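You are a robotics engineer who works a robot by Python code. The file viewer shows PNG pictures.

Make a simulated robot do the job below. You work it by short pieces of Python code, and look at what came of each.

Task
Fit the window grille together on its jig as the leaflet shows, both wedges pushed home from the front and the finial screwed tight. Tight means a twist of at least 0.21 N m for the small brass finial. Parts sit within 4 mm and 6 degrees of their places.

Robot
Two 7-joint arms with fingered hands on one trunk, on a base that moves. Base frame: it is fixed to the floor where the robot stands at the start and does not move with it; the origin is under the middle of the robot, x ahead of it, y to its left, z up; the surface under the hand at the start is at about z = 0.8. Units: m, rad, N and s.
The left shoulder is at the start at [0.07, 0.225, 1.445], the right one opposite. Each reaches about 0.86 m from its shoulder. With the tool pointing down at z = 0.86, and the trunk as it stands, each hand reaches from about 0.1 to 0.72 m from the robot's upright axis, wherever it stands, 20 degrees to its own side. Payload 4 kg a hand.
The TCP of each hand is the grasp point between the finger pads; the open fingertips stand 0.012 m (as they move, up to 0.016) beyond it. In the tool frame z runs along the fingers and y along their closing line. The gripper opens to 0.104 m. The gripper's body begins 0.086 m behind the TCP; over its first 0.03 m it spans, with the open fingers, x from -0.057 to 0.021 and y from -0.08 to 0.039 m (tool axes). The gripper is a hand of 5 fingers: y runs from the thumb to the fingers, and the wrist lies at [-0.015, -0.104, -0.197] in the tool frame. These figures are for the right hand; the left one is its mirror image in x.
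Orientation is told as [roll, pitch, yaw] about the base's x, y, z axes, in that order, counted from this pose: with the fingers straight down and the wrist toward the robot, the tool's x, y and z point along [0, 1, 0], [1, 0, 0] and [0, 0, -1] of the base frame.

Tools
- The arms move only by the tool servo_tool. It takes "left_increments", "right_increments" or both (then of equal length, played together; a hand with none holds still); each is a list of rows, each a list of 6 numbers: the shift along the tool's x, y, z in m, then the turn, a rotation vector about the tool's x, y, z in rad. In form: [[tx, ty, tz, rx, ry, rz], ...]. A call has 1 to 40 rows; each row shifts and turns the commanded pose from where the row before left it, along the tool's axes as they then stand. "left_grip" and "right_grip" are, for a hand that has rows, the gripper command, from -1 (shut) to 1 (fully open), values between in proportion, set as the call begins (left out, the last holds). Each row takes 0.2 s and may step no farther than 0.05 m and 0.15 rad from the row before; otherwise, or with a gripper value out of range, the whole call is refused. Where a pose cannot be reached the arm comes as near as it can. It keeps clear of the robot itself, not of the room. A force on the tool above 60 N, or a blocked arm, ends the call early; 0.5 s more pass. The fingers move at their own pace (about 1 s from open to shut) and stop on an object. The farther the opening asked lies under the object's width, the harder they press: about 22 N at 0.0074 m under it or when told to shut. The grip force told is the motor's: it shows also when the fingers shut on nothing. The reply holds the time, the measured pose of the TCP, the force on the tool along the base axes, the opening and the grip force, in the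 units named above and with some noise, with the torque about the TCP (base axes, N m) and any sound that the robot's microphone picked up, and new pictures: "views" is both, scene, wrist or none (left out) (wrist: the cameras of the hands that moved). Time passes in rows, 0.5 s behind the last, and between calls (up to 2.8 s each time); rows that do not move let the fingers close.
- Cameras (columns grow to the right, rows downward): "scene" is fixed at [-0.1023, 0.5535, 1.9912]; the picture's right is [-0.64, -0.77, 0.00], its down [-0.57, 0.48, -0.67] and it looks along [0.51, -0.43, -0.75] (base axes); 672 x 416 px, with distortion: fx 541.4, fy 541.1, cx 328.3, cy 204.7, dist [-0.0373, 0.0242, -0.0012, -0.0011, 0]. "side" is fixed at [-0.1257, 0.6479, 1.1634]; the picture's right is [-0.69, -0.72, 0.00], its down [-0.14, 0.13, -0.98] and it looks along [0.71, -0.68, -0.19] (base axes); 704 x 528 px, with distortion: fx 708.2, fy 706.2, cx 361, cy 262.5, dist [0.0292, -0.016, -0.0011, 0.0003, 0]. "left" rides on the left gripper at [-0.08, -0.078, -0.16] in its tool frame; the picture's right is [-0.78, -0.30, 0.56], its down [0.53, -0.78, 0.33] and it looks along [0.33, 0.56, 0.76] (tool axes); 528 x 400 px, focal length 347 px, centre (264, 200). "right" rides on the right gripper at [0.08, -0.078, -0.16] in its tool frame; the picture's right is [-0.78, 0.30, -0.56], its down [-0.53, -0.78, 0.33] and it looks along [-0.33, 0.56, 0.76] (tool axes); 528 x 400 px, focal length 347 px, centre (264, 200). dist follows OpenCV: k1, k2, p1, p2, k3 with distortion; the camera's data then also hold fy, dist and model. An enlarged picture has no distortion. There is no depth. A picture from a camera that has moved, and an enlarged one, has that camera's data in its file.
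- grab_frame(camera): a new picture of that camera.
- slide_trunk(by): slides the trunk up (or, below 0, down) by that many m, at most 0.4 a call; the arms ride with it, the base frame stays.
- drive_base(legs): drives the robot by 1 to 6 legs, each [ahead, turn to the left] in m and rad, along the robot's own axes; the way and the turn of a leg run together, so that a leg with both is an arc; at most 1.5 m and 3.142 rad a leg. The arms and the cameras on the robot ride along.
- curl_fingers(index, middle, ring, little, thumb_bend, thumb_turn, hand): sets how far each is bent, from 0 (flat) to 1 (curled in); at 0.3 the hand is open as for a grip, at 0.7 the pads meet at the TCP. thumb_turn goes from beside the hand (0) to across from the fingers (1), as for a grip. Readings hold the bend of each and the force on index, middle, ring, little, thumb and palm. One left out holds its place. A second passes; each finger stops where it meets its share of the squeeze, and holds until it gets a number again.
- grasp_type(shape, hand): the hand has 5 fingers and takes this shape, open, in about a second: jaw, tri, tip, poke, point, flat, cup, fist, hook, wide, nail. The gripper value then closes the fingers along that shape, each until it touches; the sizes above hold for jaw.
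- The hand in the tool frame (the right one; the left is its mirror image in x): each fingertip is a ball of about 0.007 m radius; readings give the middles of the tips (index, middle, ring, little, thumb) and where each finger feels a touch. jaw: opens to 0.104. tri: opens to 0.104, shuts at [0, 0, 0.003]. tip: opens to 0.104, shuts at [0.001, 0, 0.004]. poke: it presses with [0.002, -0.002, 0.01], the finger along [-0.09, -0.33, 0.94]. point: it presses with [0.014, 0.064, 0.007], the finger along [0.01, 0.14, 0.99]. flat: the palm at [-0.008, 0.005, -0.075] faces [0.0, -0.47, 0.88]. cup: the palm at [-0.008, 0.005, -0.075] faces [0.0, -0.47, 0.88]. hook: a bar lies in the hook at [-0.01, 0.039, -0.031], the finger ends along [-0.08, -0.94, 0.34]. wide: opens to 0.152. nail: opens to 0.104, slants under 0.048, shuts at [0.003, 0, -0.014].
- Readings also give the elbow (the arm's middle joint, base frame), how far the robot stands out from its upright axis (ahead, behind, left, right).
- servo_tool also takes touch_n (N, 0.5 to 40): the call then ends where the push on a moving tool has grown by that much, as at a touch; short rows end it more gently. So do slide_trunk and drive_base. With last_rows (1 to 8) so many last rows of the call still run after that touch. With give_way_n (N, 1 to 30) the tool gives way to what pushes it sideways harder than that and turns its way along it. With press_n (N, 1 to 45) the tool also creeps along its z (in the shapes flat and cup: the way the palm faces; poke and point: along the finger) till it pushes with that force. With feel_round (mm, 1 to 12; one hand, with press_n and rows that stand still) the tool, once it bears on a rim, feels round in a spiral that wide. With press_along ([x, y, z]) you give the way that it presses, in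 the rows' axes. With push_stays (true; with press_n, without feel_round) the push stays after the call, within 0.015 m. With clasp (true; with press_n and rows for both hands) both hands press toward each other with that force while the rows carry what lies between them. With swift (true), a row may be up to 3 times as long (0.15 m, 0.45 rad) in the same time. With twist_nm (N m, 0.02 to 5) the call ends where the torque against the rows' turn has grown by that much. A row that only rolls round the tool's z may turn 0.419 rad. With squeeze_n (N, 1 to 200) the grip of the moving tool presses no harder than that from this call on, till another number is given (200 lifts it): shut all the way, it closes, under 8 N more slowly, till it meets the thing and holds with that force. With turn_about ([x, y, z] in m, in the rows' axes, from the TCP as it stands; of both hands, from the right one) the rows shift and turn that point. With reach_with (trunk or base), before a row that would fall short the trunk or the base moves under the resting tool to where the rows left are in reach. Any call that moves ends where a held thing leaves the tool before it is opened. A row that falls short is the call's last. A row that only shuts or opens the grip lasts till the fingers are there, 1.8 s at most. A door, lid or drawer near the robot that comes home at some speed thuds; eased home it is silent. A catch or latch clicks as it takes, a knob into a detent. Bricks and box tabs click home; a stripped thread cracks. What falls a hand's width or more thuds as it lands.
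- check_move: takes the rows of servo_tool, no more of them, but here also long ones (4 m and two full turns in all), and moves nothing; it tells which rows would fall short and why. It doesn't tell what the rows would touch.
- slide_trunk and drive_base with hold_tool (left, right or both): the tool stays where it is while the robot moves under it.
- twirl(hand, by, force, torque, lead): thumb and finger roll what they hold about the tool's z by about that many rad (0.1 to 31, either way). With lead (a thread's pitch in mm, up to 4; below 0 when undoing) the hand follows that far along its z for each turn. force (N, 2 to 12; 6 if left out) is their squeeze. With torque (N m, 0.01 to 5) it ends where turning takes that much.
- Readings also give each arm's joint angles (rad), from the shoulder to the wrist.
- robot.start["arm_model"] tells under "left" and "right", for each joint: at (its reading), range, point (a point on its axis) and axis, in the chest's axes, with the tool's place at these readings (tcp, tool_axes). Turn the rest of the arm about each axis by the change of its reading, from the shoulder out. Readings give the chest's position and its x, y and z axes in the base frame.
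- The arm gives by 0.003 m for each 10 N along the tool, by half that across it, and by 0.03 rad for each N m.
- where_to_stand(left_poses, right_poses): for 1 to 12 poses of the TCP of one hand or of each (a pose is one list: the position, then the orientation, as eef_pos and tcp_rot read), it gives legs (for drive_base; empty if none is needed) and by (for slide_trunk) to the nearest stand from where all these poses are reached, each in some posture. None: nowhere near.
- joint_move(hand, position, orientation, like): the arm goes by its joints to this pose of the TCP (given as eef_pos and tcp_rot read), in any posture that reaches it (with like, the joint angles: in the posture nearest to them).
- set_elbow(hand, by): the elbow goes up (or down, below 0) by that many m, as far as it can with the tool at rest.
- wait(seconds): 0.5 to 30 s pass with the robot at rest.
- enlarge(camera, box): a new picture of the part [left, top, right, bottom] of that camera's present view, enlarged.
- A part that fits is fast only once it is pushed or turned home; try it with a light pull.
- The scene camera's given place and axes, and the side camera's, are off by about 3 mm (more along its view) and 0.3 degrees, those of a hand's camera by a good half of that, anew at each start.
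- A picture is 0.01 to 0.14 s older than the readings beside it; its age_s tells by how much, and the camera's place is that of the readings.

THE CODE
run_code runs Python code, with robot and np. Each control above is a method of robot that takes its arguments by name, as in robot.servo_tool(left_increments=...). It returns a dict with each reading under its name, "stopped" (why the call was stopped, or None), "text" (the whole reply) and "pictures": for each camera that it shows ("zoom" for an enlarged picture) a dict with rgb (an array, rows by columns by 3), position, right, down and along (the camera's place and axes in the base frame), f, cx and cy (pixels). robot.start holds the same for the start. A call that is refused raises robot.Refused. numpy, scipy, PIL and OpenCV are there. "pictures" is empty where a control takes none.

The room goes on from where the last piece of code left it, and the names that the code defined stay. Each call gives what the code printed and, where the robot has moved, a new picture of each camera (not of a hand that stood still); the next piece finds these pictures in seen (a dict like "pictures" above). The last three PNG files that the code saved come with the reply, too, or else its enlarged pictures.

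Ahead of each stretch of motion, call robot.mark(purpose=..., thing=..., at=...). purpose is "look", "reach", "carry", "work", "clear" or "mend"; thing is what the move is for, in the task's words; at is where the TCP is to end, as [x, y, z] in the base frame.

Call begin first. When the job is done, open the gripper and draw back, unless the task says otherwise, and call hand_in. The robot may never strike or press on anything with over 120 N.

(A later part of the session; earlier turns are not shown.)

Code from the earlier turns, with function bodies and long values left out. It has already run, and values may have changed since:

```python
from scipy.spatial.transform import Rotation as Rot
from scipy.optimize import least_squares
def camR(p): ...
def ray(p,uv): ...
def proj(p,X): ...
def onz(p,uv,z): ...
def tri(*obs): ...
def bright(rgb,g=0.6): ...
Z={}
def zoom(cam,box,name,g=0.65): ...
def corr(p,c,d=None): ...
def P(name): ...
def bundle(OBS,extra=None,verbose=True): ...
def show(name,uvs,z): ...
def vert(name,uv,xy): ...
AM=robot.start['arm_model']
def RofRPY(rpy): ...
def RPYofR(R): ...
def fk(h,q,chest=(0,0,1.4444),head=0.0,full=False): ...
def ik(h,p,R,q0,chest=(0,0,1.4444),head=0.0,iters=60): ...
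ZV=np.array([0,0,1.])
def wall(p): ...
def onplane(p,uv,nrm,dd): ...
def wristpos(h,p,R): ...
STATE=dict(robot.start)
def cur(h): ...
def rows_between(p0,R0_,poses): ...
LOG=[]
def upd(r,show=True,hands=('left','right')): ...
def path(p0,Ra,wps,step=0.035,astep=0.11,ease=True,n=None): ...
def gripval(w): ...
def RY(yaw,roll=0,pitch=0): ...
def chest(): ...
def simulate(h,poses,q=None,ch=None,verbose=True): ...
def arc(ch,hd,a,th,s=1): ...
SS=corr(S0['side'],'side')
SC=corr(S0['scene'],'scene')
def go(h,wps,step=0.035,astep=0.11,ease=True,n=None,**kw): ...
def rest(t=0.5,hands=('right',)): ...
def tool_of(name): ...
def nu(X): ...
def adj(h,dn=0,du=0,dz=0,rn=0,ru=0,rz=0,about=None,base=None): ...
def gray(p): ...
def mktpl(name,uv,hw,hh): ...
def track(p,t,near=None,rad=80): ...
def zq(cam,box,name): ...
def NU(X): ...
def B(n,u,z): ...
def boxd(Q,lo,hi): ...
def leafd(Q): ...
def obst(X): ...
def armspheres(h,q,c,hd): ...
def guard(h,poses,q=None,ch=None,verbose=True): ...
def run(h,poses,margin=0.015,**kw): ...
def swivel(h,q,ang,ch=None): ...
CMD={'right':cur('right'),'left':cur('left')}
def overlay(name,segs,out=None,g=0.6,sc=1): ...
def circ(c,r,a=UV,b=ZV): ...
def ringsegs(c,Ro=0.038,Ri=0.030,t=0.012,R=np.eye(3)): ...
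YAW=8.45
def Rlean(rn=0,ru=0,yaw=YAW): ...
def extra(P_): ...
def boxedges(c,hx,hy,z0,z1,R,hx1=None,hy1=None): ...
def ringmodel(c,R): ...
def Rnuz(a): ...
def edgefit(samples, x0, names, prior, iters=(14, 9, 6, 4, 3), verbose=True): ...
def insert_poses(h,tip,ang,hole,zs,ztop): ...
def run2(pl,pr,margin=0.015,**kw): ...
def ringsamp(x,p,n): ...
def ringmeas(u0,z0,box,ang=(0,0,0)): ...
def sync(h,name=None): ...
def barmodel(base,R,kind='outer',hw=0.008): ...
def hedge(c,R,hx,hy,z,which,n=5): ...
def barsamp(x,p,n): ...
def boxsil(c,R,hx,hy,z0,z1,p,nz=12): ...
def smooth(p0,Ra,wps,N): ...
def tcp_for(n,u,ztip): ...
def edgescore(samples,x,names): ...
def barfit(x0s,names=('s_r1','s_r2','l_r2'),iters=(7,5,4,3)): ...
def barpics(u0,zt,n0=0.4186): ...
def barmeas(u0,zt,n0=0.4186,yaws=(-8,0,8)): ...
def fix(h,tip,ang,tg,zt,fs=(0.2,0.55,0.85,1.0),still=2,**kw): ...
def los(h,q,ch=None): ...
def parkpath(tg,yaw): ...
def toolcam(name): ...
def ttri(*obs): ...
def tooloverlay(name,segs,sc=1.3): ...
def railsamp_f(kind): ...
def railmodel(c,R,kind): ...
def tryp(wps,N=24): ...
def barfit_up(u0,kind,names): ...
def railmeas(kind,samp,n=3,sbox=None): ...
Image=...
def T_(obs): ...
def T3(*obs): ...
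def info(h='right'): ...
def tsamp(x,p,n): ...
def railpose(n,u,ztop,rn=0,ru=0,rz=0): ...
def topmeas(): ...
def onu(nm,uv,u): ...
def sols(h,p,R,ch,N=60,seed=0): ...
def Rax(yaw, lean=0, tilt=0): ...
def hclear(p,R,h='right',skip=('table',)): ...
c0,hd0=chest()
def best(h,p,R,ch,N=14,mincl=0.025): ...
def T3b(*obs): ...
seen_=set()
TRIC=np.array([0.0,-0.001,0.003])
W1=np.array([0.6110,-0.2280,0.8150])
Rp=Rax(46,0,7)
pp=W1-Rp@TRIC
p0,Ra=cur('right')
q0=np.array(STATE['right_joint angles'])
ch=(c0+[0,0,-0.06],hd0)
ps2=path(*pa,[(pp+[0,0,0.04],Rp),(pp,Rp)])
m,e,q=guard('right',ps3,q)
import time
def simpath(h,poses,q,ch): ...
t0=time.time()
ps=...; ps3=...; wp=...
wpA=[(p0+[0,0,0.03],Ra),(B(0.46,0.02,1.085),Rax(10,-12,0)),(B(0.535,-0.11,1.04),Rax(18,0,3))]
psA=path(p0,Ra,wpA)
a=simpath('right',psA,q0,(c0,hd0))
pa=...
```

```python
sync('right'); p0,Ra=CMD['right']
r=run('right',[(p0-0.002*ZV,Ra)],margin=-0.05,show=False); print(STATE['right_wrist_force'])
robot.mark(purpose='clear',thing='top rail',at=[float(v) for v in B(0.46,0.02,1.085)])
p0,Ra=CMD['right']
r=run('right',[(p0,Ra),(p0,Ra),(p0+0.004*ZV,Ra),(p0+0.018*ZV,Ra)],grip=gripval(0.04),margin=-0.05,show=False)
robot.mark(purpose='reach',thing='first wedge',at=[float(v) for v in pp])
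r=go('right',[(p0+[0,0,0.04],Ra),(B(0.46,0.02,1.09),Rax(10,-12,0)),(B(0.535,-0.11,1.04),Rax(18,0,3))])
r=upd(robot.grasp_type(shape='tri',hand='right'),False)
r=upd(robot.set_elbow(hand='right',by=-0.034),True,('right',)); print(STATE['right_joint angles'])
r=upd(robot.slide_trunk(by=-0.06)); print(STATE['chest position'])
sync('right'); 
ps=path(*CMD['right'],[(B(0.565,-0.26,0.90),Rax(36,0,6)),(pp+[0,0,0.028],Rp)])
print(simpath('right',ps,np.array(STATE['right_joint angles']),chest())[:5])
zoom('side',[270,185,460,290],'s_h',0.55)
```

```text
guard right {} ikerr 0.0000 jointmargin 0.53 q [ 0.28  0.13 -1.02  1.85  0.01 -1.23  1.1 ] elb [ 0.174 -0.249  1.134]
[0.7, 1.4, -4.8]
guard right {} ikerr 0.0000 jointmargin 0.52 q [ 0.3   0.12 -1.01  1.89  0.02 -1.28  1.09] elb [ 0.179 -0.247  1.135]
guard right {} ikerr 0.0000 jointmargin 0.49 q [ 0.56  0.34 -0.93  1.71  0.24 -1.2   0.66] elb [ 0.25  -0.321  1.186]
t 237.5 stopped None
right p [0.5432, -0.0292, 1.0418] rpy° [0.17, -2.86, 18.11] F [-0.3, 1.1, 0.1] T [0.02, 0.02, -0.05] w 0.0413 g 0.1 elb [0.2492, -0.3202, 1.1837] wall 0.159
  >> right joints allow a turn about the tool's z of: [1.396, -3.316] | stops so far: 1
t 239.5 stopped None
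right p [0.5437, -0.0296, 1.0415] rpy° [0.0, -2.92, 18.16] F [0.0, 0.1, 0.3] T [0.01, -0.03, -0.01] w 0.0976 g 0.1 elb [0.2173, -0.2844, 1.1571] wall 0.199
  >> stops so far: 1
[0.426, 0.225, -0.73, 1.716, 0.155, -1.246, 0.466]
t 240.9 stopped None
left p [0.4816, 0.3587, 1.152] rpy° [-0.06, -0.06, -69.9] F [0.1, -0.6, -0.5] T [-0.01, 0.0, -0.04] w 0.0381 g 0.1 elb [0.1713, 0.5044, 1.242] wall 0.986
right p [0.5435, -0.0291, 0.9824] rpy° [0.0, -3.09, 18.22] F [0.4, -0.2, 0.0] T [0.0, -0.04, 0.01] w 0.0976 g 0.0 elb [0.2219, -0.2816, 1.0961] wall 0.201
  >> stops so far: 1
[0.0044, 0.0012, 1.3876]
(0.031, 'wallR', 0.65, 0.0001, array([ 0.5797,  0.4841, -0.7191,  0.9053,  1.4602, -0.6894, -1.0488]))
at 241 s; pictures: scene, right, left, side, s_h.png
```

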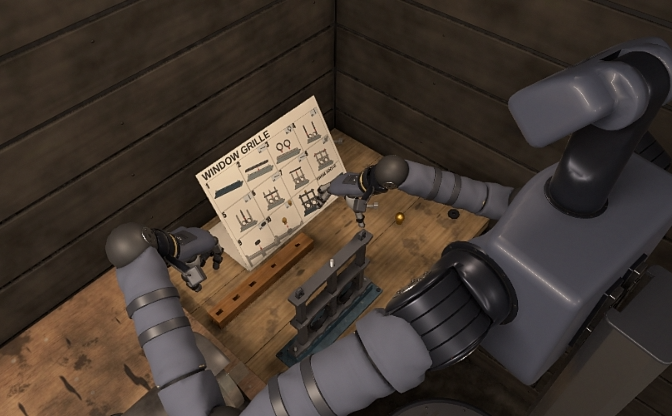

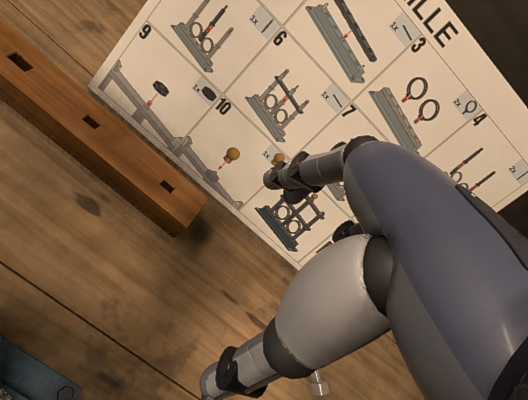

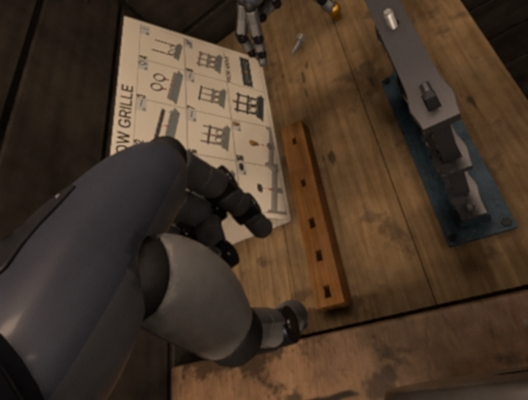

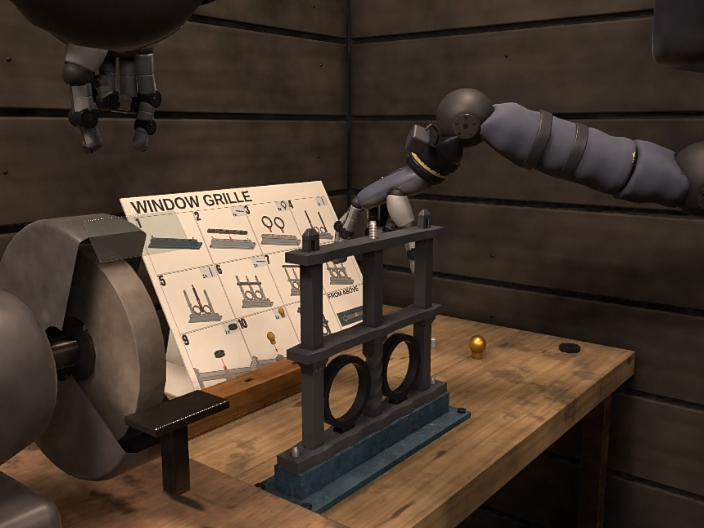

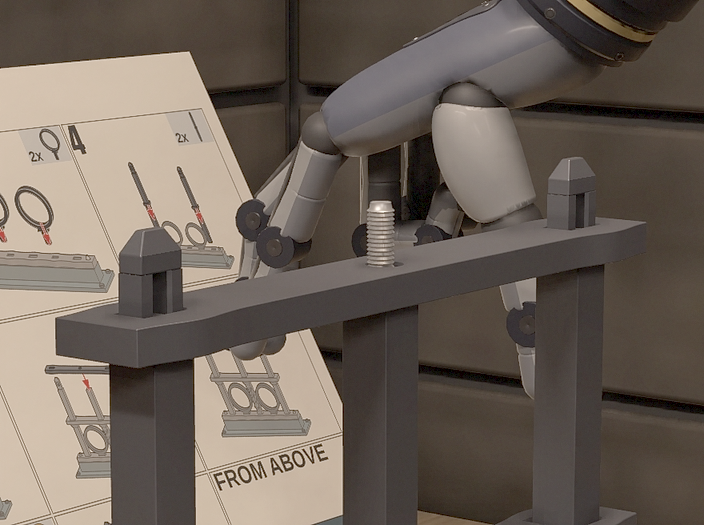

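```python
r=run('right',ps,grip=gripval(0.023),still=1); print(STATE['right_fingertips'])
def wedgemodel(c,R_):
    # c: bottom centre of the head; R_: columns = axis (to tip), left, up
    def X(a,b,z): return c+R_@np.array([a,b,z])
    h=0.006;S=[]
    S.append(np.array([X(h,h,.0165),X(h,-h,.0165),X(-h,-h,.0165),X(-h,h,.0165),X(h,h,.0165)]))
    S.append(np.array([X(h,h,0),X(h,-h,0),X(-h,-h,0),X(-h,h,0),X(h,h,0)]))
    for a in(h,-h):
        for b in (h,-h): S.append(np.array([X(a,b,0),X(a,b,.0165)]))
    for b in(1,-1): S.append(np.array([X(h,b*.0025,.0105),X(.034,b*.0025,.008),X(.038,b*.001,.006),X(.038,b*.001,0),X(.034,b*.0025,0),X(h,b*.0025,0)]))
    return [(s,(0,255,0)) for s in S]
def Rz_(a): return Rot.from_euler('z',a,degrees=True).as_matrix()
wc=np.array([0.611,-0.228,0.8007])
zq('right',[0,0,528,400],'r_f'); uv=proj(P('r_f'),wc+[0.01,0.01,0.01])[0]
zq('right',[uv[0]-60,uv[1]-50,uv[0]+60,uv[1]+40],'r_w'); overlay('r_w',wedgemodel(wc,Rz_(46)),g=0.55,sc=1.3)
Image.fromarray(bright(Z['r_w']['rgb'],0.55)).save('r_w0.png')
zq('left',[0,0,528,400],'l_f'); uv=proj(P('l_f'),wc+[0.01,0.01,0.02])[0]
zq('left',[uv[0]-30,uv[1]-25,uv[0]+30,uv[1]+20],'l_w'); overlay('l_w',wedgemodel(wc,Rz_(46)),g=0.55,sc=1.3)
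```

```text
guard right {'wallR': (0.031, 'upper', 7), 'barR': (0.047, 'cam', 1)} ikerr 0.0001 jointmargin 0.65 q [ 0.58  0.48 -0.72  0.91  1.46 -0.69 -1.05] elb [ 0.248 -0.367  1.146]
t 246.6 stopped None
right p [0.6098, -0.2282, 0.8482] rpy° [-0.11, -7.1, 45.89] F [0.0, -0.1, -0.3] T [-0.01, 0.02, -0.02] w 0.022 g 0.1 elb [0.2431, -0.3678, 1.1424] wall 0.112
  >> right joints allow a turn about the tool's z of: [0.175, -0.524] | stops so far: 1
[[0.0082, 0.019, 0.0039], [-0.0093, 0.0187, 0.0038], [-0.0244, -0.0073, -0.0554], [-0.0362, -0.0074, -0.0624], [0.0, -0.0193, 0.003]]
at 247 s; pictures: scene, right, side, r_w.png, r_w0.png, l_w.png
```

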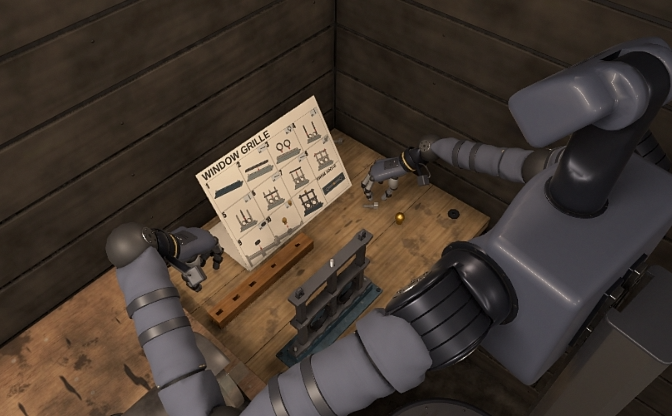

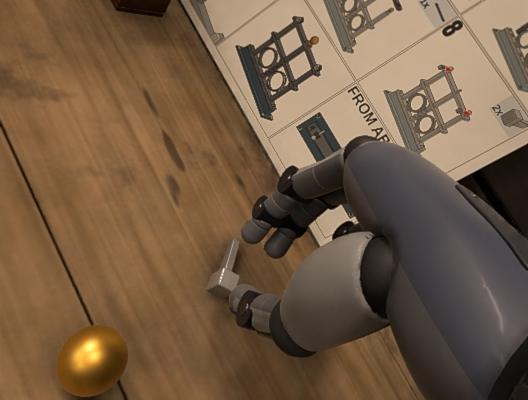

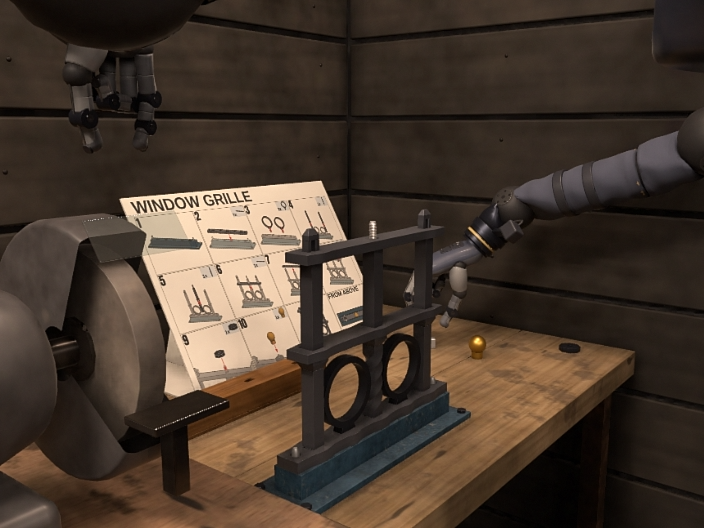

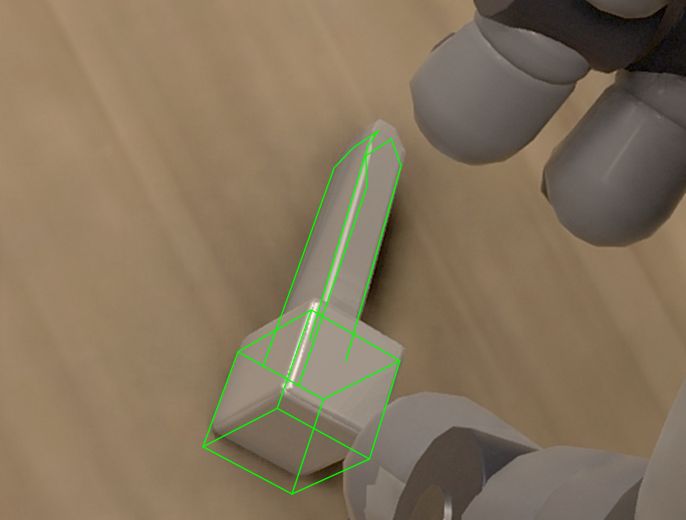

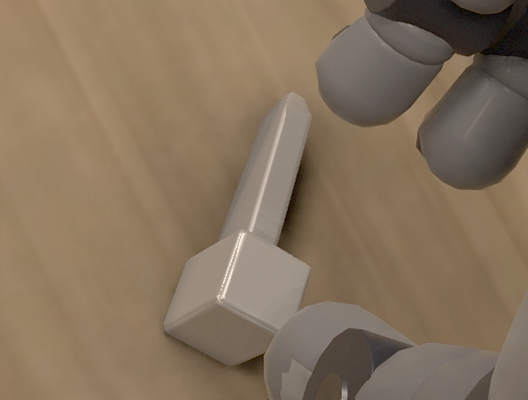

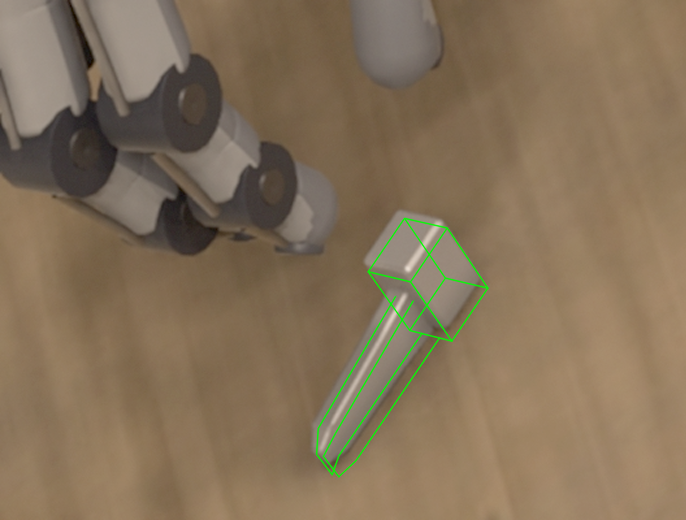

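```python
h_=0.0057
MP=np.array([[-h_,h_,.0162],[h_,h_,.0162],[h_,-h_,.0162],[-h_,h_,.0003],[h_,h_,.0003],[-h_,-h_,.0003],[.038,.001,.006]])
OB=np.array([(219,298),(241,232),(311,267),(164,329),(186,262),(231,367),(291,94)],float)
def f(x): 
    return (proj(P('r_w'),np.array([x[0],x[1],0.8007])+(MP*[1,1,1]+np.outer(np.arange(7)==6,[x[3],0,0]))@Rz_(x[2]).T)-OB).ravel()
s=least_squares(f,[0.611,-0.228,46,0],x_scale=[.001,.001,1,.001]); print(s.x,np.round(s.fun,1))
pt,Rt=sync('right'); tp=np.array(STATE['right_fingertips']); print(proj(P('r_w'),pt+tp[[0,1,4]]@Rt.T))
wx=s.x; print(pt)
```

```text
[ 0.6124 -0.2267 46.4794 -0.0008] [ 0.1  3.6  2.2 -1.7 -3.4 -0.4  0.1  1.4  2.8 -0.5 -2.1 -2.6  0.4  0.1]
[[372.1935  76.3335]
 [473.4317 142.7071]
 [329.9534 374.7961]]
[ 0.6103 -0.228   0.85  ]
at 247 s; pictures: 577_zoom.png
```

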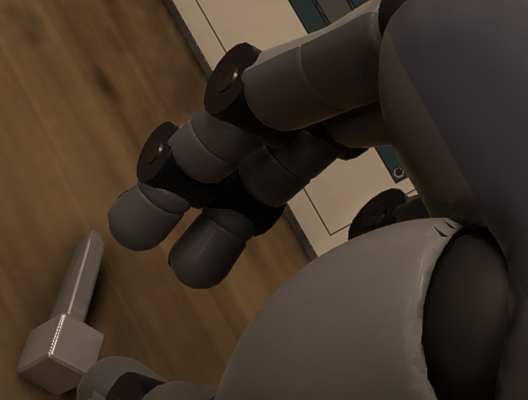

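```python
TRIC=np.array([-0.0003,-0.001,0.0035]); Rp=Rax(46.5,0,7); pp=np.array([wx[0],wx[1],0.8152])-Rp@TRIC
r=go('right',[(pp+[0,0,0.012],Rp),(pp+[0,0,0.0005],Rp)],n=5,touch_n=2.5,margin=0.01); info()
pt,Rt=sync('right'); print(pt-pp); tp=np.array(STATE['right_fingertips'])
Wl=lambda X:np.round((np.array(X)-[wx[0],wx[1],0.8007])@Rz_(wx[2]),4)
print(Wl(pt+tp[[0,1,4]]@Rt.T))
zoom('right',[205,200,315,320],'r_w',0.55); zoom('left',[uv[0]-30,uv[1]-25,uv[0]+30,uv[1]+20],'l_w',0.55)
```

```text
guard right {'wallR': (0.046, 'upper', 0)} ikerr 0.0001 jointmargin 0.71 q [ 0.59  0.4  -0.66  0.74  1.5  -0.7  -1.22] elb [ 0.257 -0.342  1.14 ]
t 248.3 stopped None
right p [0.6119, -0.2255, 0.8169] rpy° [0.46, -6.76, 46.29] F [0.9, 0.2, -0.7] T [0.02, -0.03, 0.03] w 0.022 g 0.1 elb [0.2577, -0.3365, 1.1398] wall 0.141
  >> right joints allow a turn about the tool's z of: [0.175, -0.349] | stops so far: 1
F [0.1, 0.1, 0.0, 0.0, 0.0, 0.0] tips [0.0082, 0.019, 0.0039] [0.0, -0.0193, 0.003] touch [[0.0007, 0.0136, -0.0097], None, None, None, [0.0009, -0.015, -0.0108]]
[ 0.0009  0.0001 -0.0009]
[[ 0.0206  0.008   0.0156]
 [ 0.0203 -0.0095  0.0156]
 [-0.0175 -0.0002  0.012 ]]
at 248 s; pictures: scene, right, side, r_w.png, l_w.png
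```

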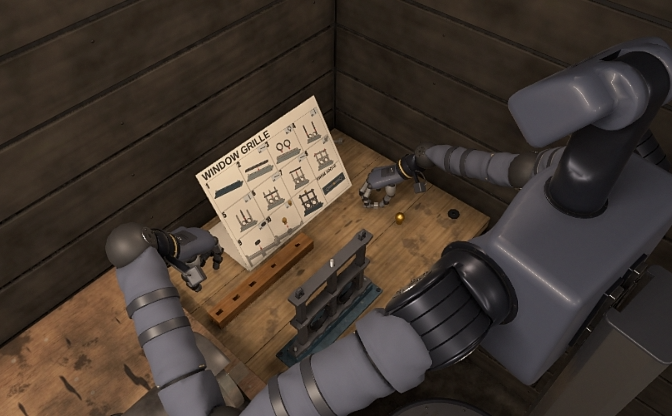

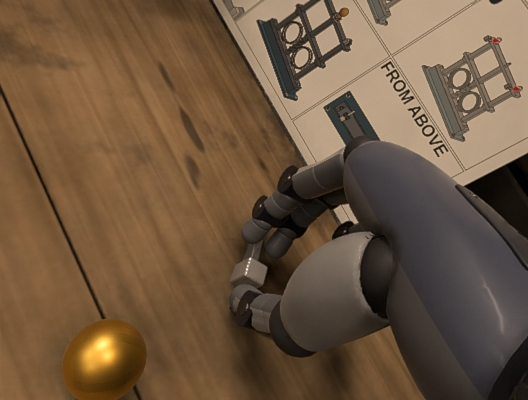

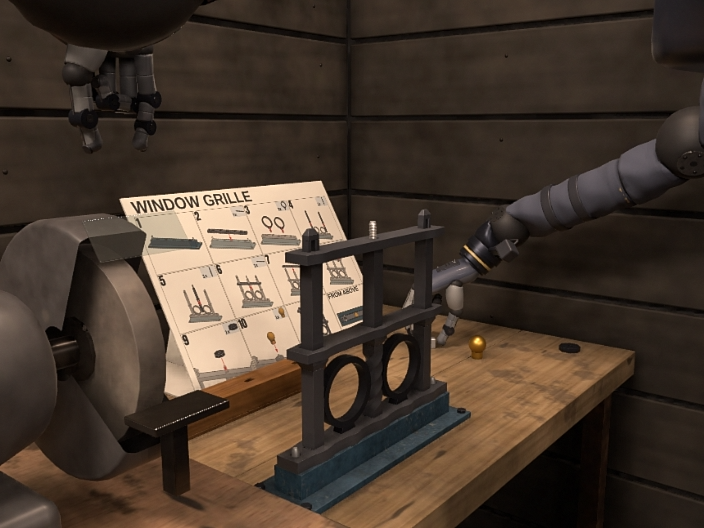

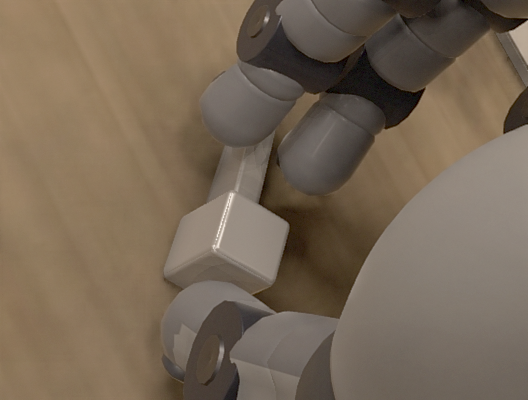

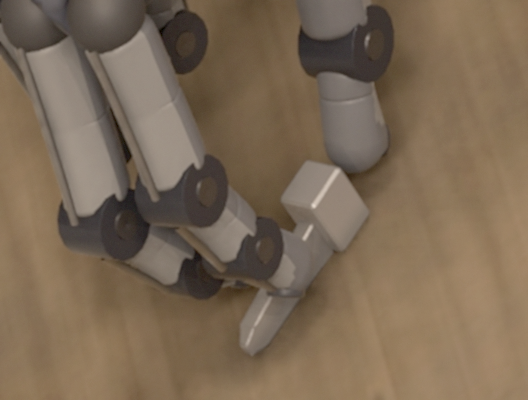

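```python
p0,Ra=CMD['right']
r=run('right',[(p0+Rz_(46.5)@np.array([-0.0008,0.0005,0.0003]),Ra)],still=4,grip=-1,squeeze_n=6,margin=0.01); info()
zoom('right',[205,200,315,320],'r_w',0.55); zoom('left',[uv[0]-30,uv[1]-25,uv[0]+30,uv[1]+20],'l_w',0.55)
```

```text
guard right {} ikerr 0.0000 jointmargin 0.69 q [ 0.6   0.39 -0.65  0.73  1.5  -0.7  -1.22] elb [ 0.259 -0.34   1.141]
t 249.8 stopped None
right p [0.6113, -0.2267, 0.8181] rpy° [0.4, -6.59, 46.29] F [-0.5, -0.9, 0.2] T [-0.01, 0.04, 0.01] w 0.0077 g 3.9 elb [0.2593, -0.3399, 1.141] wall 0.138
  >> right joints allow a turn about the tool's z of: [0.175, -0.349] | stops so far: 1
F [1.4, 3.7, 0.1, 0.1, 3.7, 0.1] tips [0.009, 0.0078, 0.0036] [-0.0001, -0.0125, 0.0026] touch [[0.0047, 0.0062, 0.0037], [-0.0051, 0.007, 0.0061], None, None, [-0.0007, -0.0072, 0.0036]]
at 250 s; pictures: scene, right, side, r_w.png, l_w.png
```

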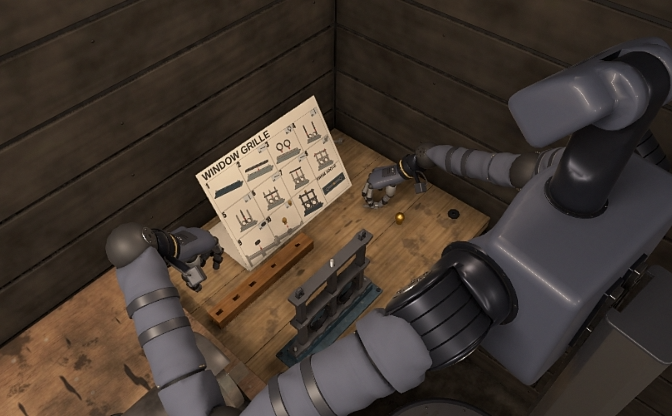

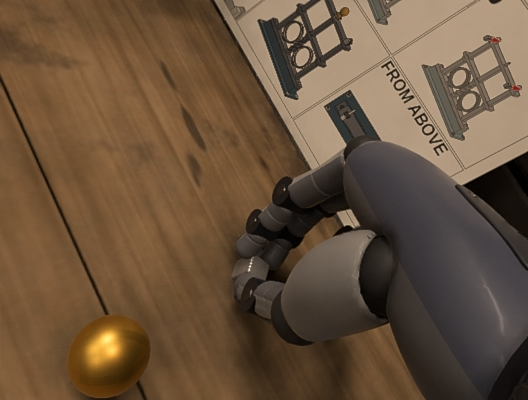

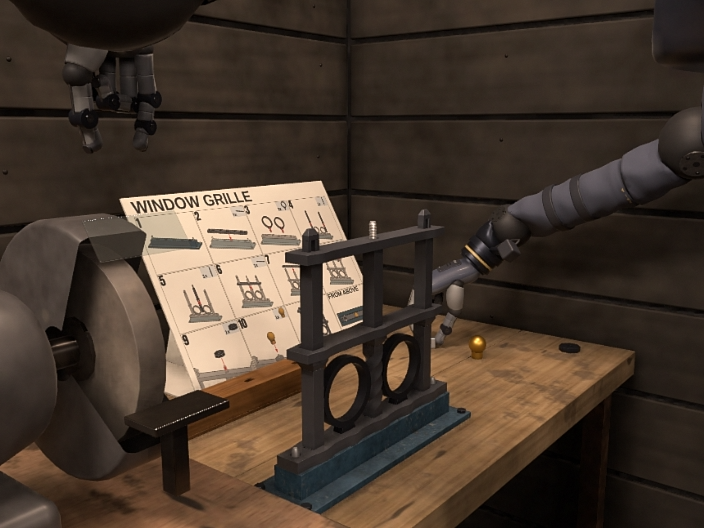

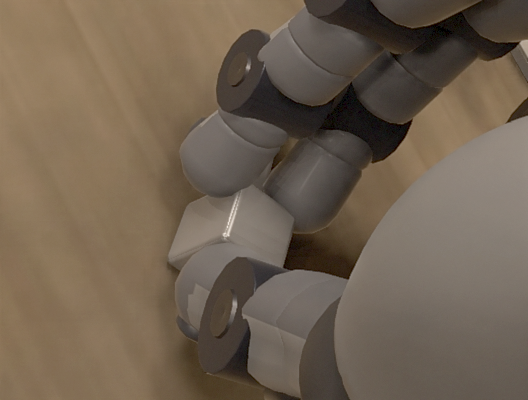

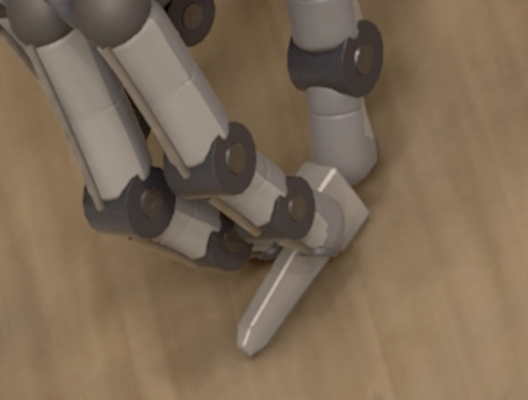

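```python
pt0,Rt0=tool_of('r_w'); tplW=np.asarray(Z['r_w']['rgb']).astype(np.float32).mean(2)
robot.mark(purpose='carry',thing='first wedge',at=[float(v) for v in B(0.39,0.1557,1.064)])
r=upd(robot.slide_trunk(by=0.06),True,('right',)); info(); print(STATE['right_fingertips'])
zoom('right',[205,200,315,320],'r_w',0.55)
pt,Rt=tool_of('r_w'); zq('left',[0,0,528,400],'l_f'); uv=proj(P('l_f'),pt+Rt@np.array([0,0.012,0.008]))[0]
zoom('left',[uv[0]-30,uv[1]-25,uv[0]+30,uv[1]+20],'l_w',0.55)
uv=proj(SC,pt+Rt@np.array([0,0.012,0.008]))[0]; zoom('scene',[uv[0]-20,uv[1]-14,uv[0]+20,uv[1]+12],'c_w',0.55)
```

```text
t 251.1 stopped None
right p [0.6124, -0.2261, 0.8763] rpy° [0.4, -6.59, 46.29] F [0.3, -0.1, -0.6] T [0.0, 0.01, -0.02] w 0.0071 g 4.6 elb [0.2554, -0.3447, 1.1968] wall 0.134
  >> right hand out of reach, approached as far as the arm can: row 1 | stops so far: 1
F [1.0, 3.7, 0.0, 0.0, 3.6, 0.0] tips [0.0089, 0.0078, 0.0033] [-0.0001, -0.0125, 0.0026] touch [[0.0042, 0.0057, 0.0038], [-0.0083, 0.007, 0.0047], None, None, [0.0006, -0.0067, 0.0042]]
[[0.0089, 0.0078, 0.0033], [-0.0093, 0.0099, 0.0037], [-0.0243, -0.0053, -0.0629], [-0.0359, -0.007, -0.0677], [-0.0001, -0.0125, 0.0026]]
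at 251 s; pictures: scene, right, left, side, r_w.png, l_w.png, c_w.png
```

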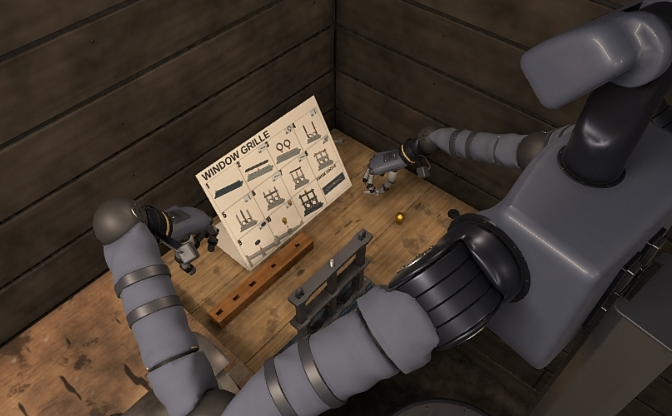

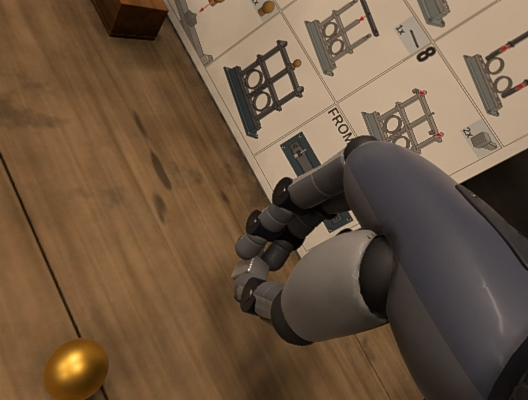

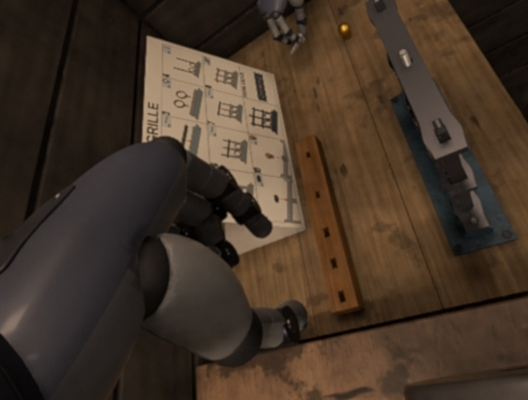

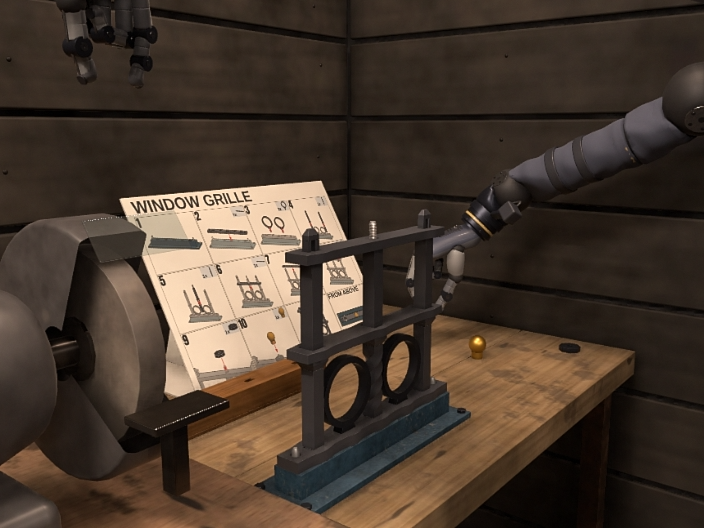

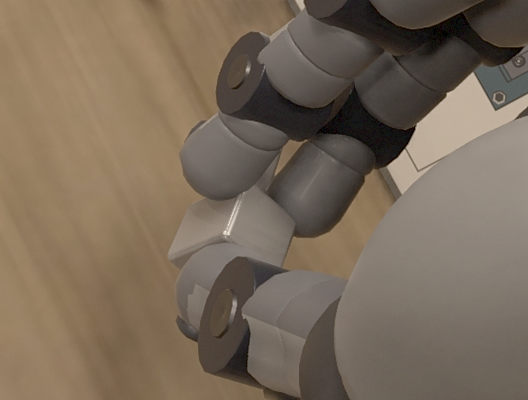

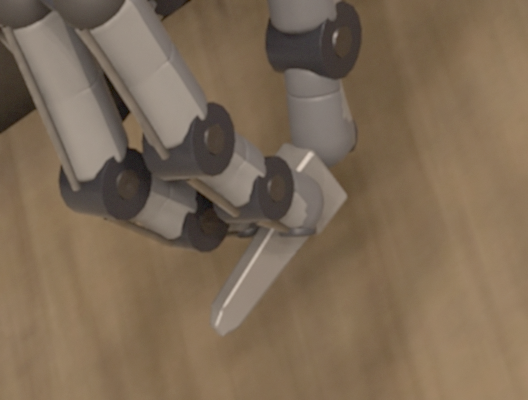

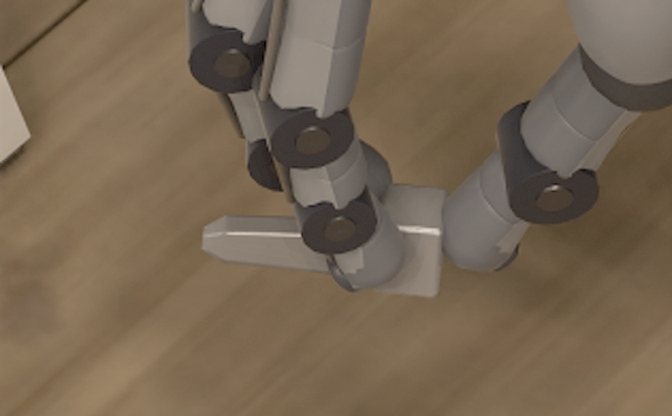

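```python
WC=Rt0.T@(np.array([wx[0],wx[1],0.8007])-pt0); WR=Rt0.T@Rz_(wx[2]); print(WC,np.round(WR,3))
def wpose(n,u,z,yaw=0,pitch=0,roll=0):
    # head bottom centre at n,u,z; pitch>0: tip down
    Rw=Rz_(YAW+yaw)@Rot.from_euler('yx',[pitch,roll],degrees=True).as_matrix(); Rt_=Rw@WR.T; return (B(n,u,z)-Rt_@WC,Rt_)
sync('right'); p0,Ra=CMD['right']
pe=wpose(0.365,0.1557,1.052)
ps=path(p0,Ra,[(B(0.555,-0.22,0.95),Rax(28,3,7)),(B(0.51,-0.11,1.085),Rax(14,3,7)),(B(0.44,-0.01,1.118),Rax(YAW,0,7)),(B(0.375,0.09,1.105),Rax(YAW,0,7)),pe])
print(simpath('right',ps,np.array(STATE['right_joint angles']),chest())); print([hclear(*v) for v in ps[::2]]); print([np.round(NU(v[0]),3).tolist() for v in ps[6:]])
rows=rows_between(p0,Ra,ps); print(robot.check_move(right_increments=rows)['text'][:600])
```

```text
[-0.0013 -0.0018  0.0189] [[-0.     1.     0.006]
 [ 0.993 -0.     0.116]
 [ 0.116  0.006 -0.993]]
(0.035, 'chest', 0.09, 0.0001, array([ 0.1881, -0.3122, -1.2505,  1.6588, -0.5897, -1.6207,  0.9795]), [0.057, 0.046, 0.045, 0.058, 0.071, 0.082, 0.094, 0.109, 0.126, 0.145, 0.165, 0.186, 0.207, 0.216, 0.222, 0.227, 0.233, 0.238, 0.242, 0.245])
[{}, {}, {}, {}, {}, {'barR': (0.048, 13)}, {}, {}, {}, {'grille': (0.036, 2), 'barL': (0.021, 2)}]
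[[0.536, -0.165, 1.024], [0.528, -0.146, 1.052], [0.518, -0.125, 1.074], [0.506, -0.102, 1.089], [0.489, -0.076, 1.102], [0.468, -0.049, 1.112], [0.448, -0.021, 1.117], [0.428, 0.006, 1.118], [0.407, 0.034, 1.115], [0.387, 0.063, 1.11], [0.375, 0.091, 1.105], [0.368, 0.121, 1.093], [0.365, 0.145, 1.079], [0.365, 0.157, 1.071]]
right hand would fall short: row 19 (row 19: the arm would meet the robot's body; short by 0.01 m and 0.0 rad; another posture of the arm reaches the last pose; with reach_with the robot looks for a place from which the rows are in reach)
right fingertips at the last pose, as now bent (base frame): [[0.345, 0.218, 1.068], [0.349, 0.201, 1.067], [0.329, 0.181, 1.131], [0.328, 0.17, 1.136], [0.325, 0.206, 1.065]]
at 251 s; pictures: scene, side, 593_zoom.png
```

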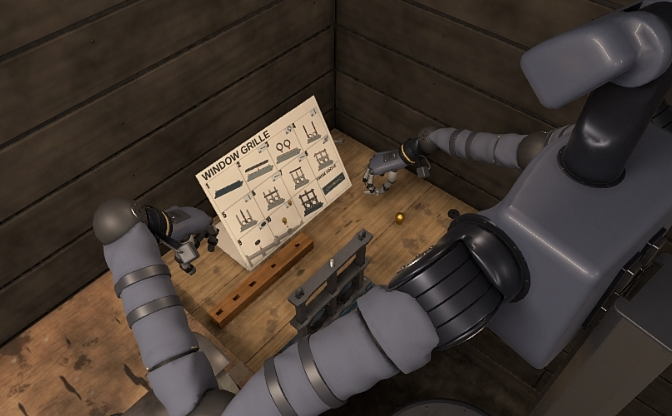

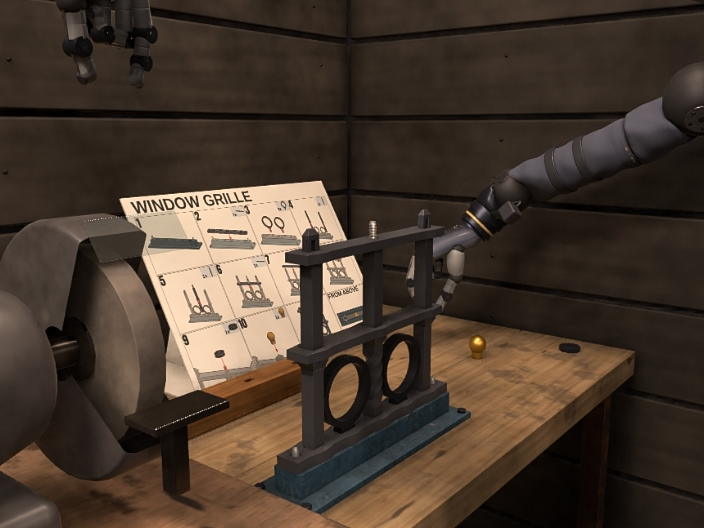

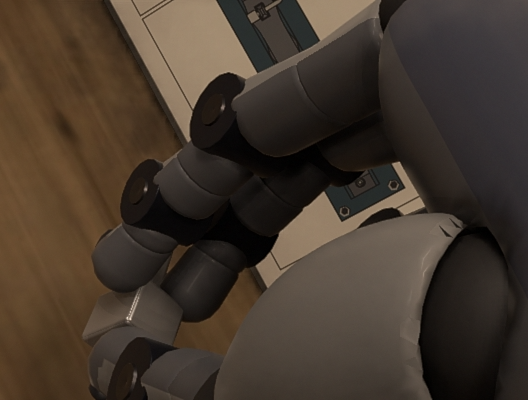

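```python
ps=path(p0,Ra,[(B(0.555,-0.22,0.95),Rax(28,3,7)),(B(0.51,-0.11,1.085),Rax(14,3,7)),(B(0.44,-0.01,1.118),Rax(YAW,0,7))])
r=run('right',ps); info()
q=np.array(STATE['right_joint angles']); sync('right')
ps=path(*CMD['right'],[(B(0.378,0.09,1.105),Rax(YAW,0,7)),pe])
for sw in(0,-0.2,-0.35,-0.5):
    qs=swivel('right',q,sw) if sw else q; print(sw,fk('right',qs,*chest(),True)[2][3],simpath('right',ps,qs,chest())[:5])
```

```text
guard right {'wallR': (0.044, 'upper', 2)} ikerr 0.0001 jointmargin 0.35 q [ 0.3  -0.01 -0.91  2.03 -0.3  -1.66  0.69] elb [ 0.181 -0.203  1.131]
t 254.5 stopped None
right p [0.4353, 0.0545, 1.1159] rpy° [-0.06, -7.22, 8.59] F [0.3, -0.1, -0.5] T [-0.01, -0.03, -0.01] w 0.0082 g 3.8 elb [0.2082, -0.2307, 1.1421] wall 0.253
  >> right joints allow a turn about the tool's z of: [0.349, -4.363] | stops so far: 1
F [2.0, 6.1, 0.0, 0.0, 3.7, 0.0] tips [0.0089, 0.0068, 0.0025] [0.0007, -0.0118, 0.0024] touch [[0.0054, 0.0067, 0.0042], [-0.0063, 0.0064, 0.0048], None, None, [0.0003, -0.0064, 0.0033]]
0 [ 0.2087 -0.229   1.1437] (0.04, 'chest', 0.12, 0.0, array([ 0.2876, -0.2821, -1.3244,  1.6539, -0.4915, -1.6718,  1.0787]))
-0.2 [ 0.2522 -0.256   1.1693] (0.043, 'chest', 0.15, 0.0, array([ 0.4442, -0.2528, -1.4342,  1.6539, -0.3301, -1.7371,  1.2296]))
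-0.35 [ 0.2787 -0.2691  1.1906] (0.043, 'chest', 0.16, 0.0, array([ 0.5452, -0.2429, -1.5061,  1.6539, -0.2216, -1.7655,  1.3317]))
-0.5 [ 0.3038 -0.2787  1.2153] (0.043, 'chest', 0.14, 0.0, array([ 0.647 , -0.2401, -1.5788,  1.6539, -0.1096, -1.7828,  1.4373]))
at 254 s; pictures: scene, right, side, 597_zoom.png
```

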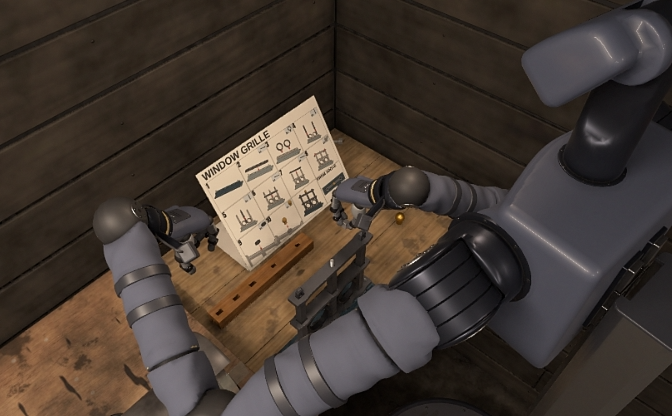

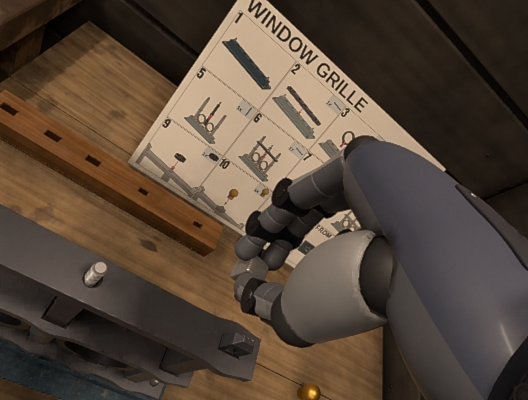

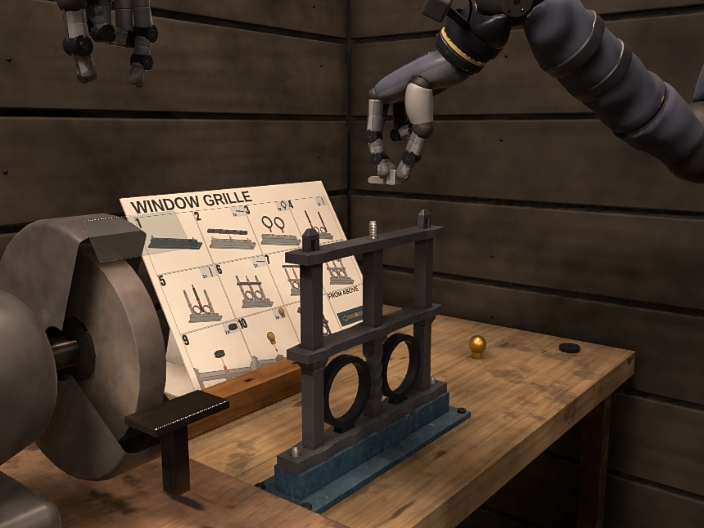

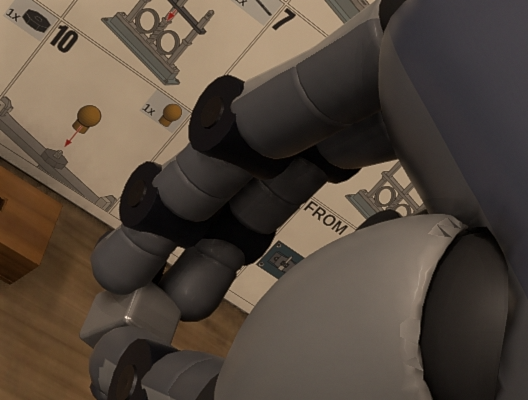

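```python
t_=robot.check_move(right_increments=rows_between(*CMD['right'],ps))['text']; print(t_[:300])
if 'short' in t_.split('\n')[0] and 'would fall short' in t_:
    r=upd(robot.set_elbow(hand='right',by=0.035),True,('right',)); sync('right')
    ps=path(*CMD['right'],[(B(0.378,0.09,1.105),Rax(YAW,0,7)),pe])
    t_=robot.check_move(right_increments=rows_between(*CMD['right'],ps))['text']; print(t_[:300])
if 'would fall short' not in t_:
    r=run('right',ps,still=1); info()
    def wviews(n=0.395,u=0.1557,z=1.056):
        X=B(n,u,z)
        uv=proj(SS,X)[0]; zoom('side',[uv[0]-45,uv[1]-38,uv[0]+55,uv[1]+37],'s_w',0.55)
        zq('left',[0,0,528,400],'l_f'); uv=proj(P('l_f'),X)[0]; zoom('left',[uv[0]-48,uv[1]-42,uv[0]+58,uv[1]+38],'l_w',0.55)
        zq('right',[0,0,528,400],'r_f'); uv=proj(P('r_f'),X)[0]; zoom('right',[uv[0]-75,uv[1]-60,uv[0]+75,uv[1]+60],'r_w',0.55)
    wviews()
```

```text
every row is in reach
right fingertips at the last pose, as now bent (base frame): [[0.345, 0.22, 1.071], [0.351, 0.202, 1.07], [0.331, 0.183, 1.136], [0.33, 0.171, 1.141], [0.328, 0.208, 1.07]]
guard right {'chest': (0.04, 'fore', 5)} ikerr 0.0000 jointmargin 0.12 q [ 0.29 -0.28 -1.32  1.65 -0.49 -1.67  1.08] elb [ 0.166 -0.113  1.147]
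t 257.5 stopped None
right p [0.3414, 0.2085, 1.0732] rpy° [0.34, -6.65, 7.91] F [-0.2, -0.4, -0.4] T [0.03, 0.02, 0.0] w 0.0072 g 4.4 elb [0.2962, -0.1258, 1.2243] wall 0.344
  >> right joints allow a turn about the tool's z of: [0.0, -2.793] | stops so far: 1
F [0.8, 5.1, 0.0, 0.0, 3.8, 0.0] tips [0.0089, 0.0068, 0.0025] [0.0004, -0.0114, 0.0027] touch [[0.0043, 0.0062, 0.0034], [-0.0076, 0.007, 0.0053], None, None, [-0.001, -0.0059, 0.0036]]
at 258 s; pictures: scene, right, side, s_w.png, l_w.png, r_w.png
```

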